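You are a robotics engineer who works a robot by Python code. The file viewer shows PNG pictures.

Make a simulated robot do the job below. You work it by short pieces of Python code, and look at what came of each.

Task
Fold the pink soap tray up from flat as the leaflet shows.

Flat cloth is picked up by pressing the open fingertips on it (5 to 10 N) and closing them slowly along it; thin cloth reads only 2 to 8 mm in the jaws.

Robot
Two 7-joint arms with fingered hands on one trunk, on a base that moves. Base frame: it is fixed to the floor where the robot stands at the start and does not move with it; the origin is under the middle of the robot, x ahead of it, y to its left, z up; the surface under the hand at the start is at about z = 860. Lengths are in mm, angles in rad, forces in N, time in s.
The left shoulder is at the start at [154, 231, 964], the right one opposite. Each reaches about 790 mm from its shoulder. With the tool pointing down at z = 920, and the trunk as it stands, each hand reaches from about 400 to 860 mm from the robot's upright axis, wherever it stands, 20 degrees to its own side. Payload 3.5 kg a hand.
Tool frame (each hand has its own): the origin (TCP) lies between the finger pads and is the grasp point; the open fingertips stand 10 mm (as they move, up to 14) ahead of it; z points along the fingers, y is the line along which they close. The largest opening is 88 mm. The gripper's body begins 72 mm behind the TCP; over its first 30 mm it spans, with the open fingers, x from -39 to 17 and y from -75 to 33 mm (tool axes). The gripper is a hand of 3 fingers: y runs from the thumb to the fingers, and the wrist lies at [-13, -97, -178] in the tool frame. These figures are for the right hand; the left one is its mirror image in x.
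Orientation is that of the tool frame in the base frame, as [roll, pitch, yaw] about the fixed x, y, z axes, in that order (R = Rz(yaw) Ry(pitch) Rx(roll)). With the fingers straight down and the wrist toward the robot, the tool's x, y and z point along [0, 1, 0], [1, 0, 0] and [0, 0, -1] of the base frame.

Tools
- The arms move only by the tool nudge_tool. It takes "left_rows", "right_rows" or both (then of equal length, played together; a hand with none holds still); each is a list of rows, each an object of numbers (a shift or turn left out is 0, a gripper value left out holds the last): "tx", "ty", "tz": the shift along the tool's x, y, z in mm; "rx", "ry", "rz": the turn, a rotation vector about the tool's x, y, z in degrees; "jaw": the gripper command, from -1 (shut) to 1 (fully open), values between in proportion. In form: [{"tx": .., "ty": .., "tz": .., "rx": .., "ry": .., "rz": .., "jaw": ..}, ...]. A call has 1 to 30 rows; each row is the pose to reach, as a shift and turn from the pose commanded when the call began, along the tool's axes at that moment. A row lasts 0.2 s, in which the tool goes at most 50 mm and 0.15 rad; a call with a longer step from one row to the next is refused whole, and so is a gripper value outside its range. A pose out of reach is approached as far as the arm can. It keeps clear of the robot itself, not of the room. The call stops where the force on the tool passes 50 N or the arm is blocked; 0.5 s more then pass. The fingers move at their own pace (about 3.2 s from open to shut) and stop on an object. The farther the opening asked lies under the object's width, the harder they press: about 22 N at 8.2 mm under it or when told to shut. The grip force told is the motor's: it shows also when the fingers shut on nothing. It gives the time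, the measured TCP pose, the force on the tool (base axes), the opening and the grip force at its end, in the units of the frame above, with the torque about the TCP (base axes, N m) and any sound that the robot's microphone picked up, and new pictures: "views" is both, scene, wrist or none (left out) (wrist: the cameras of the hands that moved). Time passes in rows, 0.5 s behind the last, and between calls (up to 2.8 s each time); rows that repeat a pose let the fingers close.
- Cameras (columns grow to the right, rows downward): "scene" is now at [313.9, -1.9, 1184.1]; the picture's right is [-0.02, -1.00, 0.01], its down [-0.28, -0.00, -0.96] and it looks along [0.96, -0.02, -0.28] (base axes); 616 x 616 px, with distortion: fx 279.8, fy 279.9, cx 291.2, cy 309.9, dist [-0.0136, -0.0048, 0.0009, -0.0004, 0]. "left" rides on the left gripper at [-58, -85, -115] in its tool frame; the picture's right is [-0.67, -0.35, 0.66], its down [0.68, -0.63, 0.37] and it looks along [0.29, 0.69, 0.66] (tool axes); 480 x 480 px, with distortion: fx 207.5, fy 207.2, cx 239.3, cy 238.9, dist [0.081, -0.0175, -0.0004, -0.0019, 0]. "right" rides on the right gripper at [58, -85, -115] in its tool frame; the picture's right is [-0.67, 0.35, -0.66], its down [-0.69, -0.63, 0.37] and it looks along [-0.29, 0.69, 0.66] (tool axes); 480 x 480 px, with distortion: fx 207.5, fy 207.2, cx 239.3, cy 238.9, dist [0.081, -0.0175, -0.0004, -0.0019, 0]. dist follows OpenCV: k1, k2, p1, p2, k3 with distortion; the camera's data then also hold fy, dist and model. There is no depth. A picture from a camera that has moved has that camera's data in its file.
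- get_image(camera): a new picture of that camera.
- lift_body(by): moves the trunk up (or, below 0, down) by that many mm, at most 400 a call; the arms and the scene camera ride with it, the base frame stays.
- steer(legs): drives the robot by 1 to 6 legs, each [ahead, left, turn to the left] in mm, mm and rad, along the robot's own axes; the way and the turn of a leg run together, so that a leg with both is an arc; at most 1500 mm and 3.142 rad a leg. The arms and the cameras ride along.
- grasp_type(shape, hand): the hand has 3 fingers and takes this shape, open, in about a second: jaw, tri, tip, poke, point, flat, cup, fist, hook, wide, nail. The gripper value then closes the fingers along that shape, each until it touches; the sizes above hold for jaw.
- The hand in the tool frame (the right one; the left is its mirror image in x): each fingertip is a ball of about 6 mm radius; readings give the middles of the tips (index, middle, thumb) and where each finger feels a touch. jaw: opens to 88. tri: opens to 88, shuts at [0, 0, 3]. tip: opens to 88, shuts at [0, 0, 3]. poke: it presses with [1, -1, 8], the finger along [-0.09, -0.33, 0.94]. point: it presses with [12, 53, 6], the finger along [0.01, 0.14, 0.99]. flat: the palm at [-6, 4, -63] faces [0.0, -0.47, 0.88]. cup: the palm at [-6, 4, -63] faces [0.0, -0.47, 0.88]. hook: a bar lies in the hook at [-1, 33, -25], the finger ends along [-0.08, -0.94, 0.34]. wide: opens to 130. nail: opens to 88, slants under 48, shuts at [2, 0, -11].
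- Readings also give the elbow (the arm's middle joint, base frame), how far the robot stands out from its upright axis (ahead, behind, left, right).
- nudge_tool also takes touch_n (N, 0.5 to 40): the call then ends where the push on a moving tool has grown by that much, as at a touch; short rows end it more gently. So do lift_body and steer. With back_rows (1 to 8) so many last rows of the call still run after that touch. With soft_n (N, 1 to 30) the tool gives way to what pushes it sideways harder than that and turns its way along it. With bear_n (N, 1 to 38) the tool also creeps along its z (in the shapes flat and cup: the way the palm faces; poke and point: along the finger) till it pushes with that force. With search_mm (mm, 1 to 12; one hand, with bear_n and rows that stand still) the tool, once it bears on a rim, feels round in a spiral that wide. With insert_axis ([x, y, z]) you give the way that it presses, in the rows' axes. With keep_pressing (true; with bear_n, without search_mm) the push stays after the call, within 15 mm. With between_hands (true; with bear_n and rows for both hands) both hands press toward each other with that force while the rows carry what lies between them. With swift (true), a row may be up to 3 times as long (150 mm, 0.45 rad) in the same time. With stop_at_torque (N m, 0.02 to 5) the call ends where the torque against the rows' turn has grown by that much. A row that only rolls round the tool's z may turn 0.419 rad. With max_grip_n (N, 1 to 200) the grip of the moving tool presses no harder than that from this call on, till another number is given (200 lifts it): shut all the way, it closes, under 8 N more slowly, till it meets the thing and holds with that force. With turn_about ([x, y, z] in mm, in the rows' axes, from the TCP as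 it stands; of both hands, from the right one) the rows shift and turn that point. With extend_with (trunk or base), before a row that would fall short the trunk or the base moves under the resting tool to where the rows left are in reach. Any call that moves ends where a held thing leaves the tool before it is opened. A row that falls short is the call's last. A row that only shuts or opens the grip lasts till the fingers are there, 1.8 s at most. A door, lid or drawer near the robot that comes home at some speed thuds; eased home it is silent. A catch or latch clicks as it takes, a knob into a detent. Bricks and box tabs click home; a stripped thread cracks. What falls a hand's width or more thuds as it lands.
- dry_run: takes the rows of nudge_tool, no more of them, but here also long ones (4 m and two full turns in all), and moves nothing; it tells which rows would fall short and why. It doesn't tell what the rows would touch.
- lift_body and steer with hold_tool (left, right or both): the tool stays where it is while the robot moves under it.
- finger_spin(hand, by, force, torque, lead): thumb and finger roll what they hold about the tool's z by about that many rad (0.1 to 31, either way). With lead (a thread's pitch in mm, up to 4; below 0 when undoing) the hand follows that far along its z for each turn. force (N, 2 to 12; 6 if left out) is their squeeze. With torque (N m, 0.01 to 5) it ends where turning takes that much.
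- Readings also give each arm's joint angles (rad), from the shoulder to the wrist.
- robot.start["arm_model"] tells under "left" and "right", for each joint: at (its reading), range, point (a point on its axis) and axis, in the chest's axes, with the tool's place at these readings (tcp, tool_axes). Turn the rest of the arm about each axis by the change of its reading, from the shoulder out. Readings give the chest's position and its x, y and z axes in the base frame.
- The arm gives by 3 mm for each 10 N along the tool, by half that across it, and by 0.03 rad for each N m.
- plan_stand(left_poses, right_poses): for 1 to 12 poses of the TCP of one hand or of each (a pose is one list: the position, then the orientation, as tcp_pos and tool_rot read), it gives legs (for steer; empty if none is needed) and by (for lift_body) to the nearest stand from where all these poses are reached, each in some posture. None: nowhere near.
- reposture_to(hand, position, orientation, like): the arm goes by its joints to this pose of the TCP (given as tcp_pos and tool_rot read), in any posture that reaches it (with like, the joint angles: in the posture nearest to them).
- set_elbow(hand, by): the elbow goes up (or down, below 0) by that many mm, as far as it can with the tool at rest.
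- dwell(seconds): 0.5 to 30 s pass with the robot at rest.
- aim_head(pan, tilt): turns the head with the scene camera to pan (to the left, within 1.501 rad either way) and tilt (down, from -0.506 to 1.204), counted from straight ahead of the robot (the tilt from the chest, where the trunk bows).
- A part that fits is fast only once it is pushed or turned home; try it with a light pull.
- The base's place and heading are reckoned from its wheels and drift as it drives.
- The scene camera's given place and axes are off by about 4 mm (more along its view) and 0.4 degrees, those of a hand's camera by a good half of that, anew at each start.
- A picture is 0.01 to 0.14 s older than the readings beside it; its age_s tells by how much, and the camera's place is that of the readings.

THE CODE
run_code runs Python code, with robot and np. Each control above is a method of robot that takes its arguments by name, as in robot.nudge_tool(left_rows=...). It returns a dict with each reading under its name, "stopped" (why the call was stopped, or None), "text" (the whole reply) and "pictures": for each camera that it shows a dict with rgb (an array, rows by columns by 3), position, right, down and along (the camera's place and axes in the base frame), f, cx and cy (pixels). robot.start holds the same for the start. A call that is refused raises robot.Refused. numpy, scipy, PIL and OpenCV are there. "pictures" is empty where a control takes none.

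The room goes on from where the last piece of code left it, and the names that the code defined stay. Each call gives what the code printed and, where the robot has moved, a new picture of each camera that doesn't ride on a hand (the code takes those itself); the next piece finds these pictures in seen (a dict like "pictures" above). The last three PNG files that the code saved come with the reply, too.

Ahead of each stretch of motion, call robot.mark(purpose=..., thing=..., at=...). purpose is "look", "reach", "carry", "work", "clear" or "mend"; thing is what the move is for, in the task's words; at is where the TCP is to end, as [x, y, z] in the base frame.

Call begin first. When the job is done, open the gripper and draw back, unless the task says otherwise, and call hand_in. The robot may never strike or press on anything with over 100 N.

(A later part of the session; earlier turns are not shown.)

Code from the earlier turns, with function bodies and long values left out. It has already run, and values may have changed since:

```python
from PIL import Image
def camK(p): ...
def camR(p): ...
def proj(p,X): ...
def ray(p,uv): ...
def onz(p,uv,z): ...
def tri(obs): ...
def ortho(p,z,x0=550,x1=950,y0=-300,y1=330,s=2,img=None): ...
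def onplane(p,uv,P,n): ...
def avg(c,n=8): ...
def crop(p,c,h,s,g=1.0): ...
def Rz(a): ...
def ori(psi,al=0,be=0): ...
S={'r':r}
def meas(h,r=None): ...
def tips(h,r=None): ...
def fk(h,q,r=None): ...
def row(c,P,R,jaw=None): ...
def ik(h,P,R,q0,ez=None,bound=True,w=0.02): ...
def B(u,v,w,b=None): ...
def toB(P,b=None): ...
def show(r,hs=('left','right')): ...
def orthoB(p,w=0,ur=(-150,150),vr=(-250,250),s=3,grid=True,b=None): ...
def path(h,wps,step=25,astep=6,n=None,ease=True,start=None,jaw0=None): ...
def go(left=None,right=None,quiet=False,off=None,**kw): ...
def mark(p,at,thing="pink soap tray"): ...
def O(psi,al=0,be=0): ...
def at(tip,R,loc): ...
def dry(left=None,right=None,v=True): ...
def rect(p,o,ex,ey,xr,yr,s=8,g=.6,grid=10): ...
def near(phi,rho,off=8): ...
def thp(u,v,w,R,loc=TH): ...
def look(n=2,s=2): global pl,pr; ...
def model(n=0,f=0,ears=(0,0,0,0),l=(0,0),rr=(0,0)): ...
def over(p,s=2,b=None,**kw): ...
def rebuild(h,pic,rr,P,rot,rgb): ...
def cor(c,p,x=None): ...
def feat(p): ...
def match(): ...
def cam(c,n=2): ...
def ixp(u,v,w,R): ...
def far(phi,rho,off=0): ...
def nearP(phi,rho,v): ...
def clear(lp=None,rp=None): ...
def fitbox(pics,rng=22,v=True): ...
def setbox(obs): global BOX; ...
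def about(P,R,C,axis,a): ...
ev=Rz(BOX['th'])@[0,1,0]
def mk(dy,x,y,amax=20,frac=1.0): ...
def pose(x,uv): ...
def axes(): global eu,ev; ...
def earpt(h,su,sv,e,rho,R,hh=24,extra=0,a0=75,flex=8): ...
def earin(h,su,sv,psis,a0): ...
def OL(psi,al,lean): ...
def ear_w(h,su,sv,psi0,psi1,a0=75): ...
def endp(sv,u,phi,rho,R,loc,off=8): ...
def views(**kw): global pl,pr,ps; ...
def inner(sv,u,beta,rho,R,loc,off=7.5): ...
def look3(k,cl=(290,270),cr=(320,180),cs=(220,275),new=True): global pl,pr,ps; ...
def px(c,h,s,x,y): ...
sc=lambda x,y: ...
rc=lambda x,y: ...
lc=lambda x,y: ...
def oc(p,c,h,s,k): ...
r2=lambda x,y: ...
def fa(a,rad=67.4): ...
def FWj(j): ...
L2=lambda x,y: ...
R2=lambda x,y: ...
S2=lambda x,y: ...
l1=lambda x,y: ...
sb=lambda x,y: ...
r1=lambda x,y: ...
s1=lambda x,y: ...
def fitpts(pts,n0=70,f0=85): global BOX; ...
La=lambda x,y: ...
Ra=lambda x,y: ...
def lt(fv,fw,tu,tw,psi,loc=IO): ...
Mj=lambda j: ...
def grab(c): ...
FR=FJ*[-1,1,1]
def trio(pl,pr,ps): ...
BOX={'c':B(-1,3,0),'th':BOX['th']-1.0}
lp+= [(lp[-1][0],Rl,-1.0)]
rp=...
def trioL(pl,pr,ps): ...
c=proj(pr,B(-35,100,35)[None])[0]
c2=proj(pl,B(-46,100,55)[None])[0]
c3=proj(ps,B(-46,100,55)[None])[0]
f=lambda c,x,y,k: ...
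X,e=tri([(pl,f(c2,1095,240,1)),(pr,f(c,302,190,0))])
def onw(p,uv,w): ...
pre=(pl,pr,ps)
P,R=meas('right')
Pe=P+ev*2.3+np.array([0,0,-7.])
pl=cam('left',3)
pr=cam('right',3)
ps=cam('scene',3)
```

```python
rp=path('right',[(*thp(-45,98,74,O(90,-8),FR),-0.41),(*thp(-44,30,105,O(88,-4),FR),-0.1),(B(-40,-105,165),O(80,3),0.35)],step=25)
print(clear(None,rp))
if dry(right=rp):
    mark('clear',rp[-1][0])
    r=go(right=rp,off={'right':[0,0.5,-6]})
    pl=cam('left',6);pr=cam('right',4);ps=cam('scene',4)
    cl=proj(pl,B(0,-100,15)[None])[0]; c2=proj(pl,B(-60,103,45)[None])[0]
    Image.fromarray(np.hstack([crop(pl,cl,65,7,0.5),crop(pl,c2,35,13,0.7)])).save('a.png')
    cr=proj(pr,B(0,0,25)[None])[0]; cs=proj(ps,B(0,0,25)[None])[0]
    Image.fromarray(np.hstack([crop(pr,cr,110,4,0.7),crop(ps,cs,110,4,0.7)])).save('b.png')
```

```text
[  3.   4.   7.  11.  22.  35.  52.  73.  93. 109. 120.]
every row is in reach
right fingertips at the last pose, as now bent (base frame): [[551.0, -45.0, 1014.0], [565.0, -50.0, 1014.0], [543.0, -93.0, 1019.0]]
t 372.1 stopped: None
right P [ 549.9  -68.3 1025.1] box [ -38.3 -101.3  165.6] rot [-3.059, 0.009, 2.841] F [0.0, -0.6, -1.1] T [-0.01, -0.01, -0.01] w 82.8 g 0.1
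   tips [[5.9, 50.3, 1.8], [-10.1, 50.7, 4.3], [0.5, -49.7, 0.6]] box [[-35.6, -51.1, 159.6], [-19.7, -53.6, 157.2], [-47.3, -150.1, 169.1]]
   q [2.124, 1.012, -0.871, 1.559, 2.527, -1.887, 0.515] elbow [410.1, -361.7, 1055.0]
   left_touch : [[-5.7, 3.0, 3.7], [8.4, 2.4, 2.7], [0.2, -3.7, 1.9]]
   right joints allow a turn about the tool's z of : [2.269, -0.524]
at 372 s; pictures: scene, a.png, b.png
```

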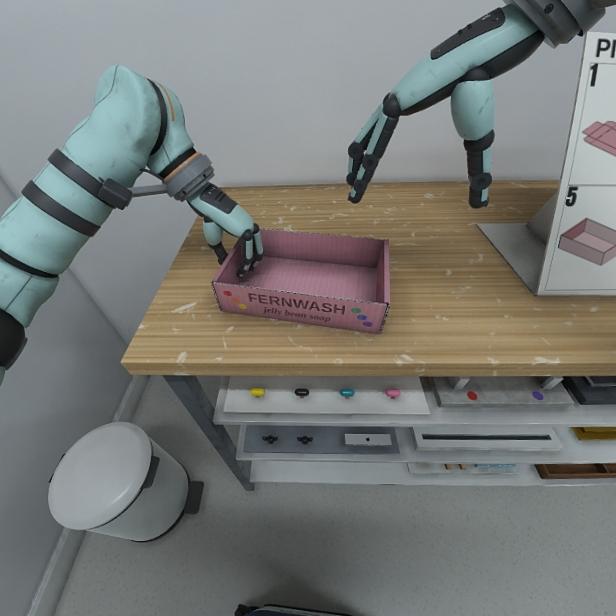

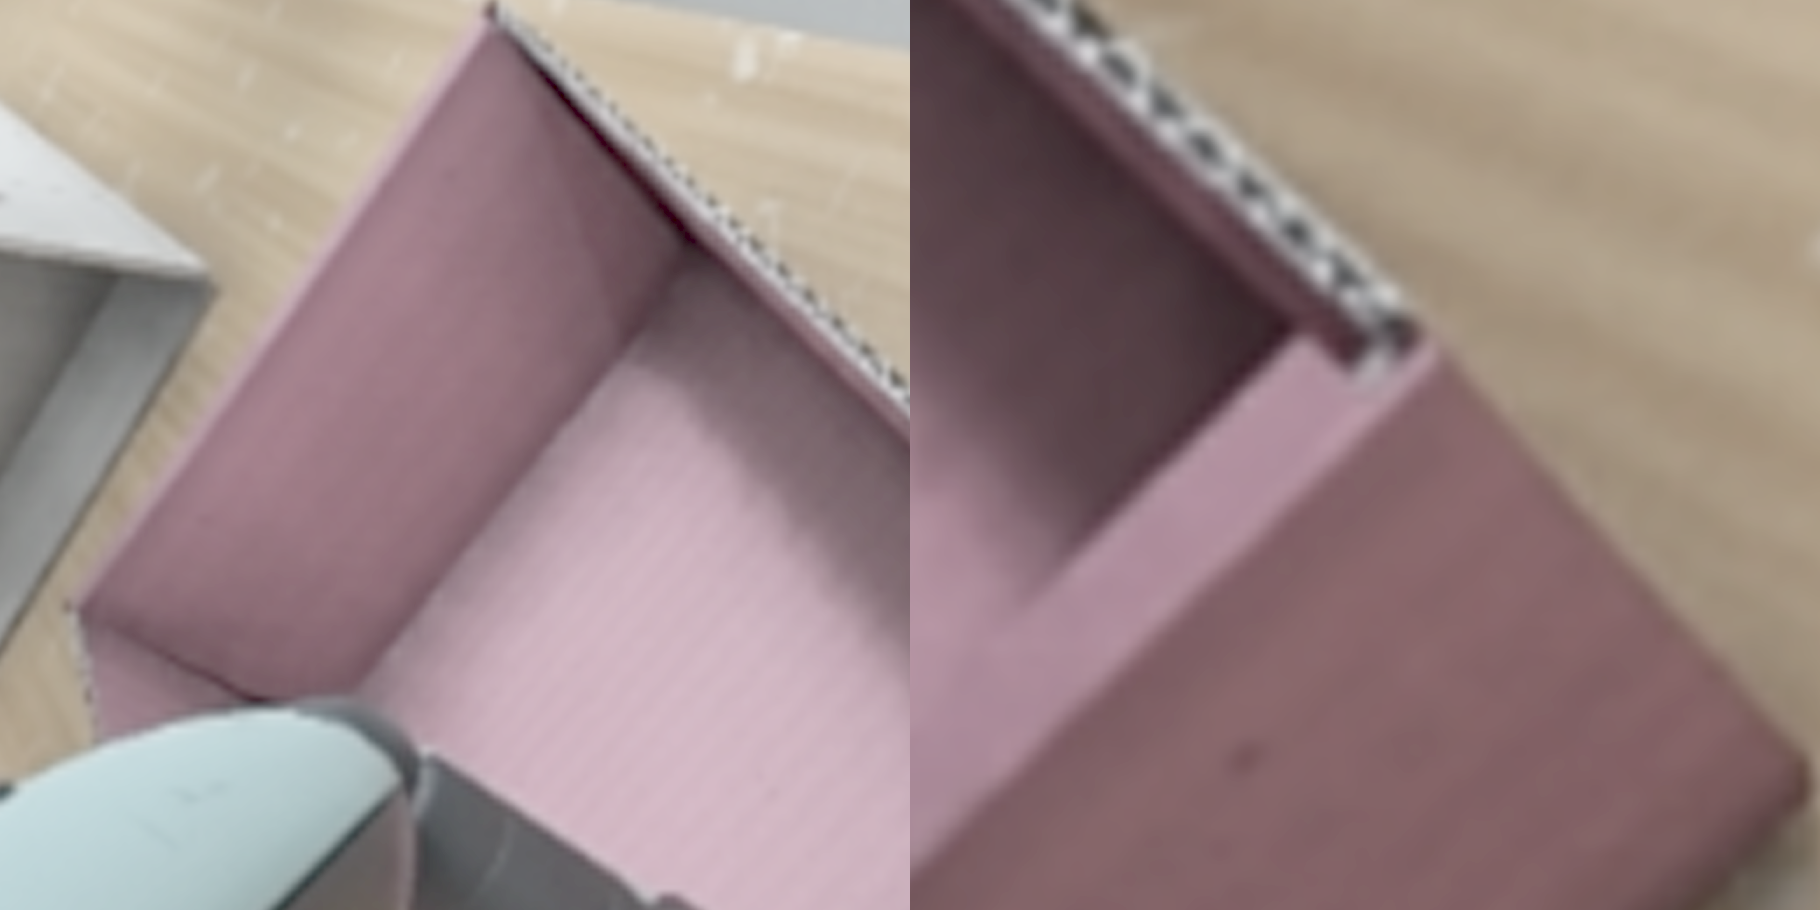

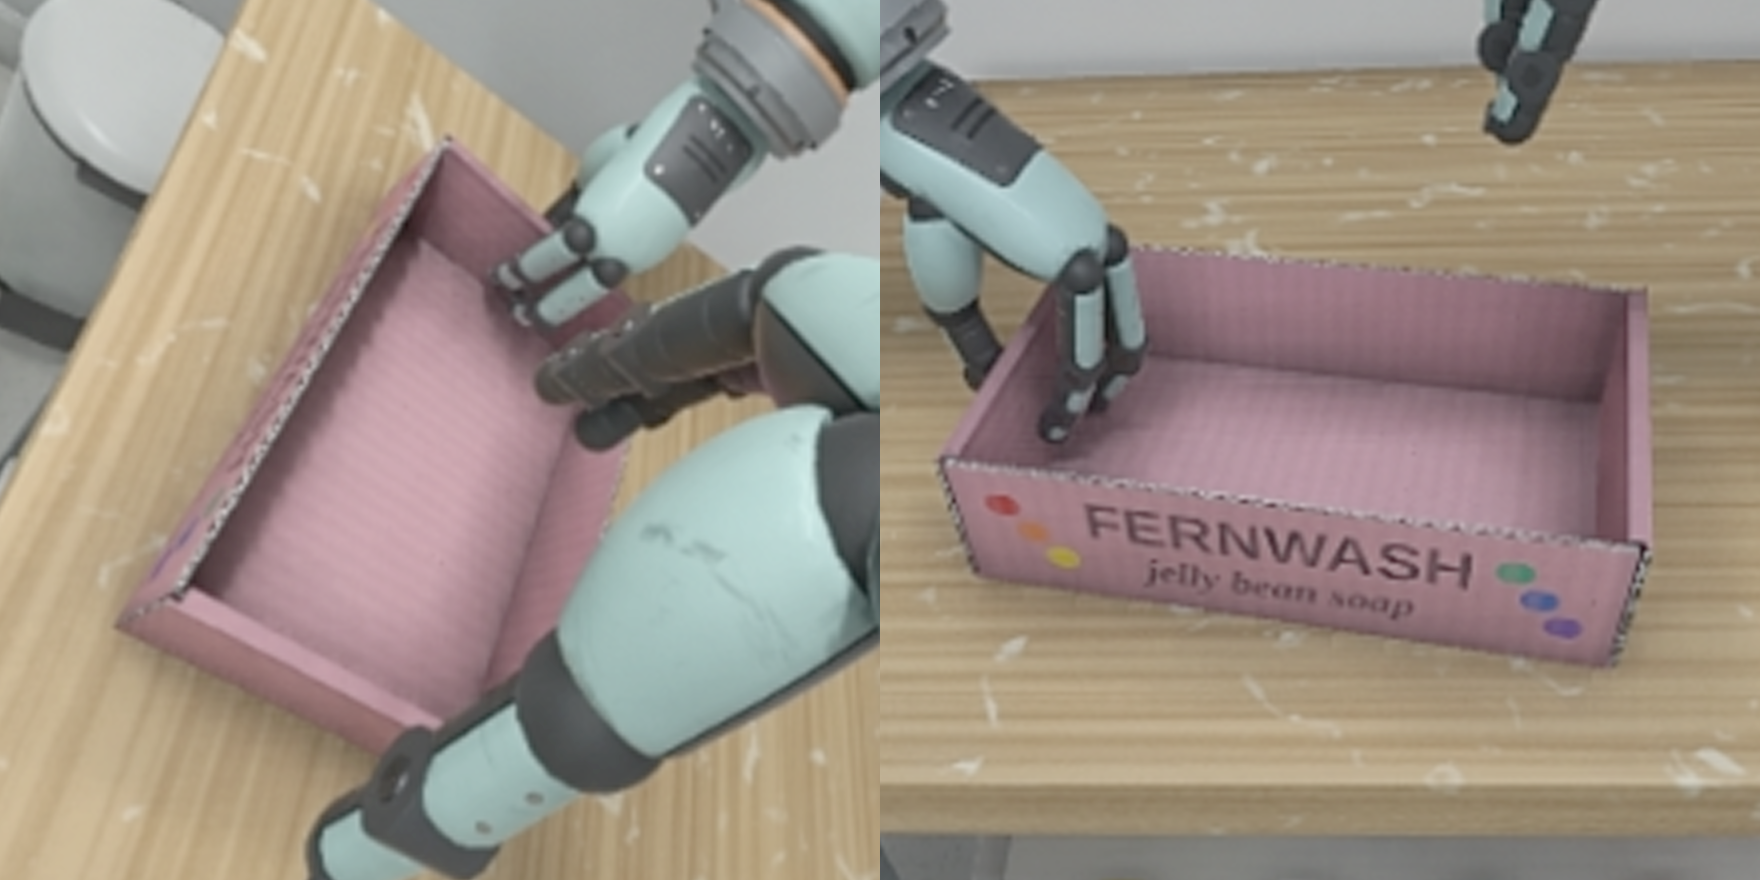

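```python
P,R=meas('left')
lp=[(P,R,-0.45)]+path('left',[(P+[0,0,35],R,-0.1),(B(-10,108,105),O(-85,4),0.5),(B(-45,115,165),O(-75,3),1.0)],step=25,jaw0=-0.45)
print(len(lp),clear(lp))
if dry(left=lp):
    mark('clear',lp[-1][0])
    r=go(left=lp,max_grip_n=200)
    pl=cam('left',4);pr=cam('right',4);ps=cam('scene',4)
    cl=proj(pl,B(0,0,25)[None])[0]; cr=proj(pr,B(0,0,25)[None])[0]; cs=proj(ps,B(0,0,25)[None])[0]
    Image.fromarray(np.hstack([crop(pl,cl,110,4,0.7),crop(pr,cr,110,4,0.7)])).save('a.png')
    Image.fromarray(crop(ps,cs,110,7,0.7)[300:1300]).save('b.png')
```

```text
14 [117. 113. 109. 105. 103. 101. 100.  98.  96.  94.  94.  95.  95.  96.]
every row is in reach
left fingertips at the last pose, as now bent (base frame): [[566.0, 141.0, 1023.0], [580.0, 142.0, 1023.0], [569.0, 157.0, 1024.0]]
t 376.4 stopped: None
left P [ 570.6  147.8 1023.9] box [-45.7 115.7 164.4] rot [-3.086, 0.001, 0.128] F [0.7, 0.6, 0.1] T [-0.02, 0.03, -0.02] w 87.0 g 0.1
   tips [[-4.8, 47.9, 3.2], [9.7, 49.3, 3.0], [-0.4, -49.8, 1.1]] box [[-38.2, 68.4, 158.5], [-23.8, 70.7, 158.7], [-58.8, 163.7, 166.1]]
   q [1.977, 1.073, -0.682, 1.426, 2.716, -2.145, 0.316] elbow [404.7, 387.5, 1029.7]
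   left joints allow a turn about the tool's z of : [0.175, -2.618]
at 376 s; pictures: scene, a.png, b.png
```

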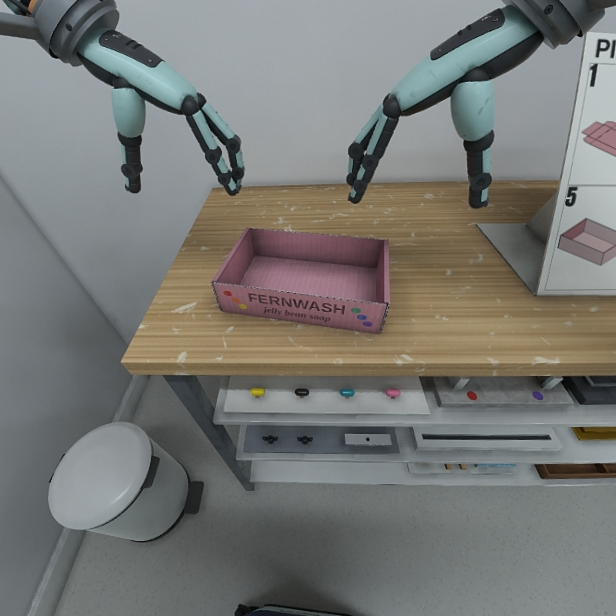

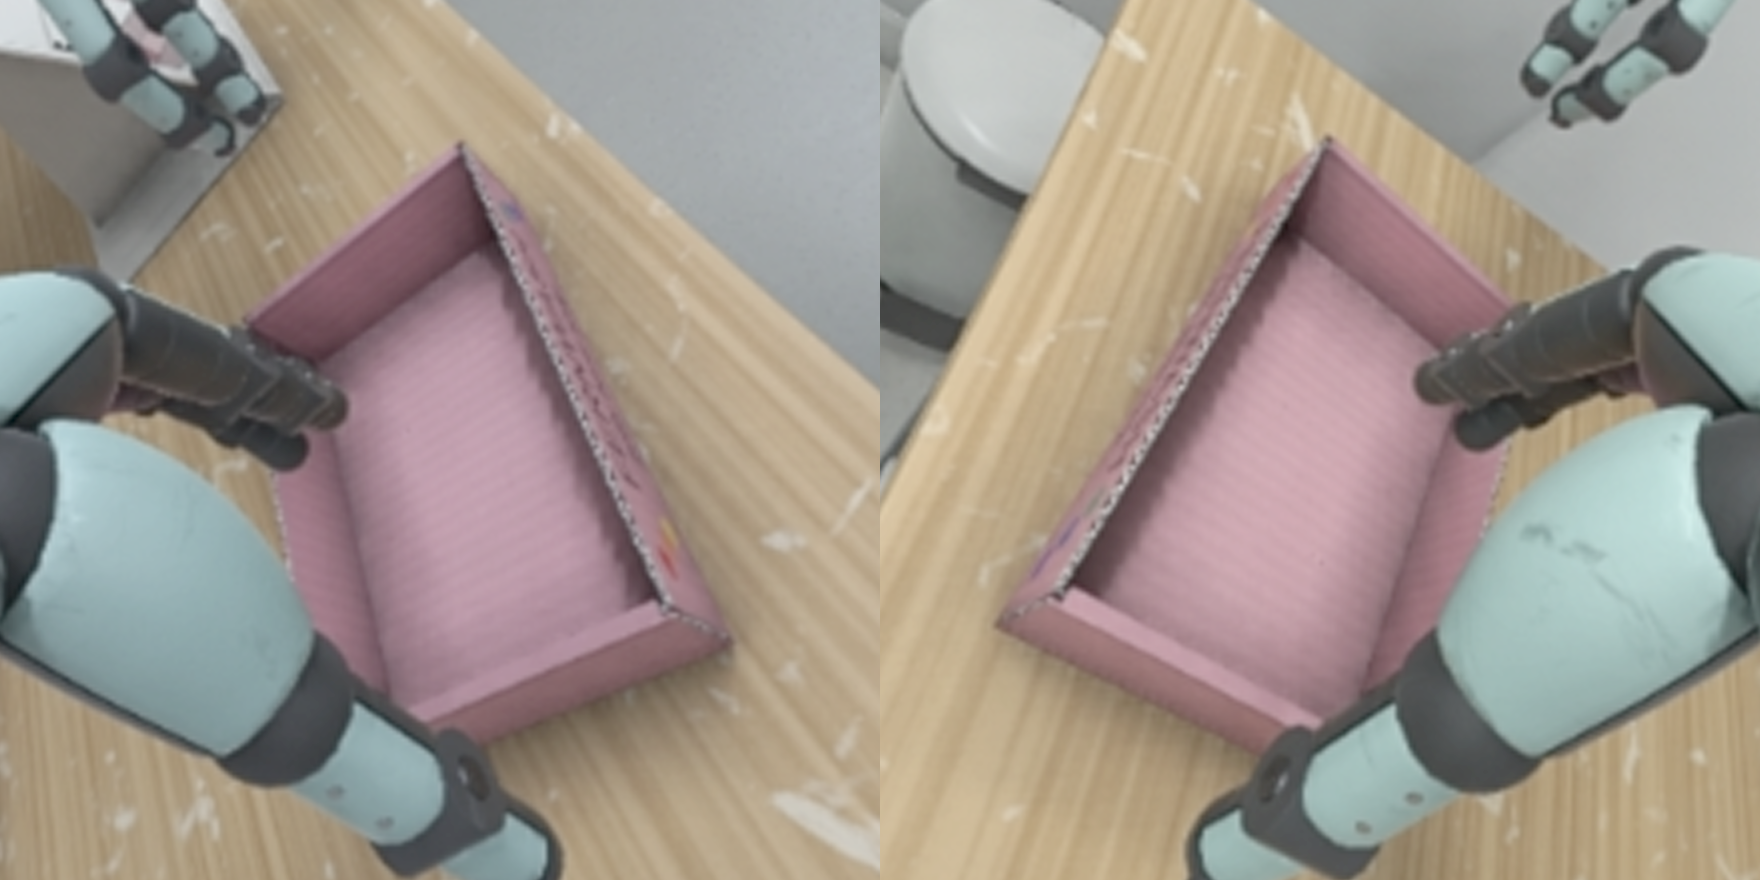

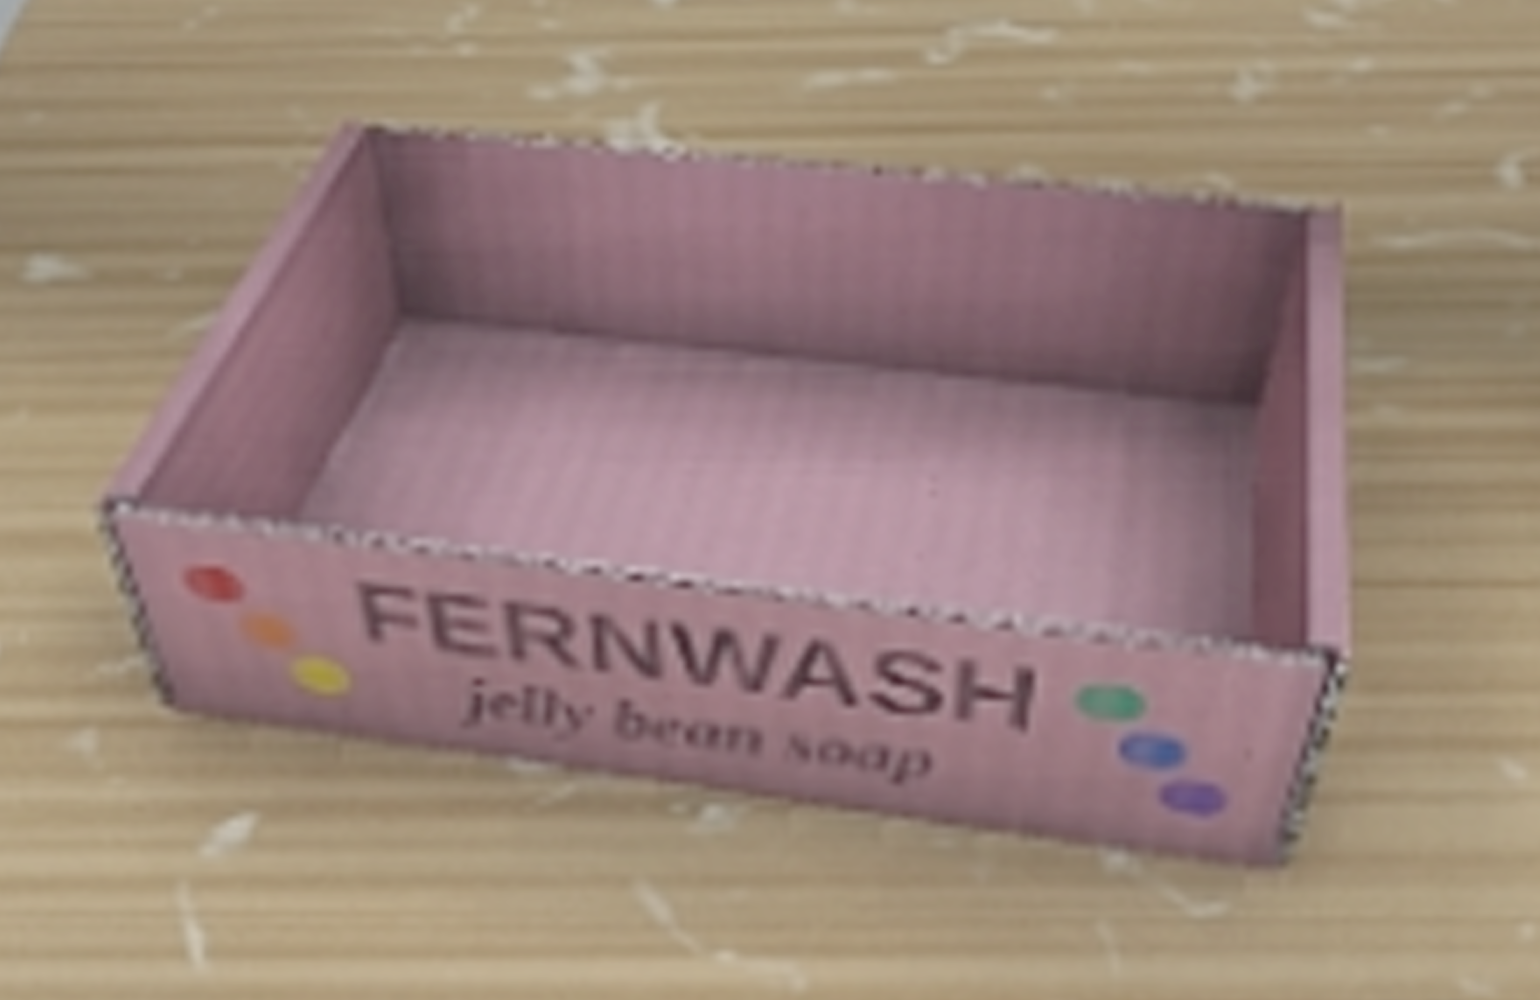

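```python
old=(pl,pr,ps)
r=robot.dwell(seconds=5); S['r']=r; print(r['t'],r.get('heard'))
new=(cam('left',4),cam('right',4),cam('scene',4))
rows=[]
for a,b in zip(old,new):
    c=proj(b,B(0,0,25)[None])[0]; A=crop(a,c,110,2.5).astype(int); Bb=crop(b,c,110,2.5).astype(int)
    rows.append(np.vstack([Bb,np.clip(128+3*(Bb-A),0,255)]).astype(np.uint8))
Image.fromarray(np.hstack(rows)).save('a.png')
```

```text
381.4 None
at 381 s; pictures: scene, a.png
```

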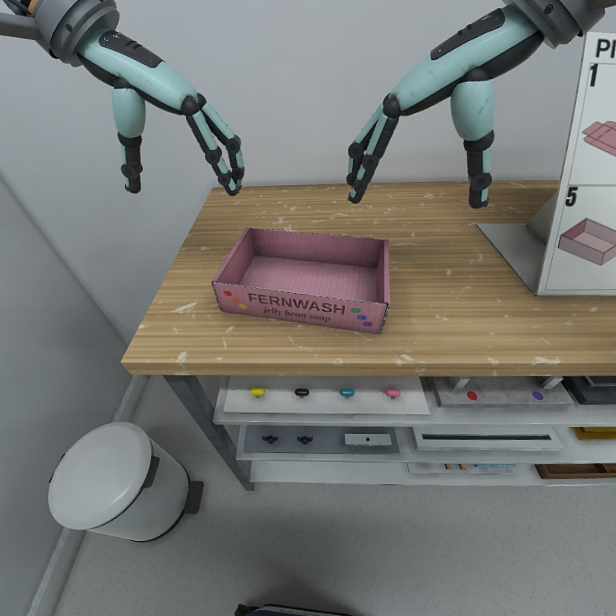

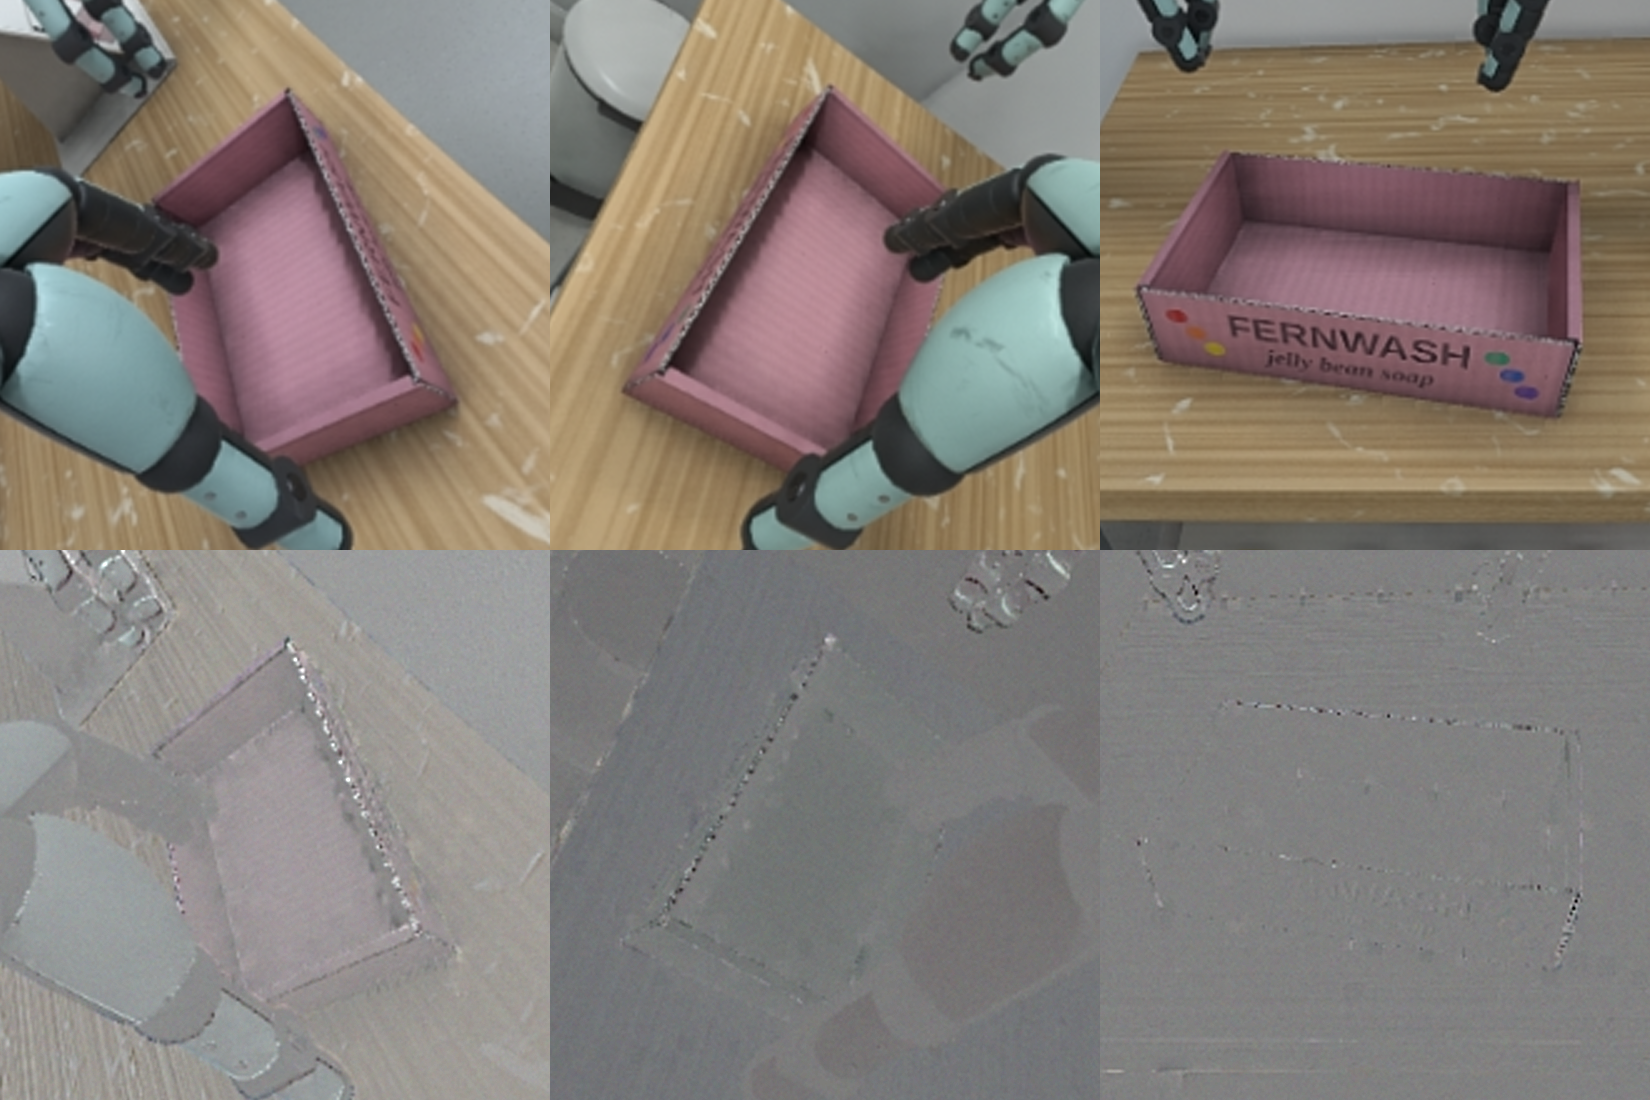

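Request:
hand_in()

```text
Handed in.
```

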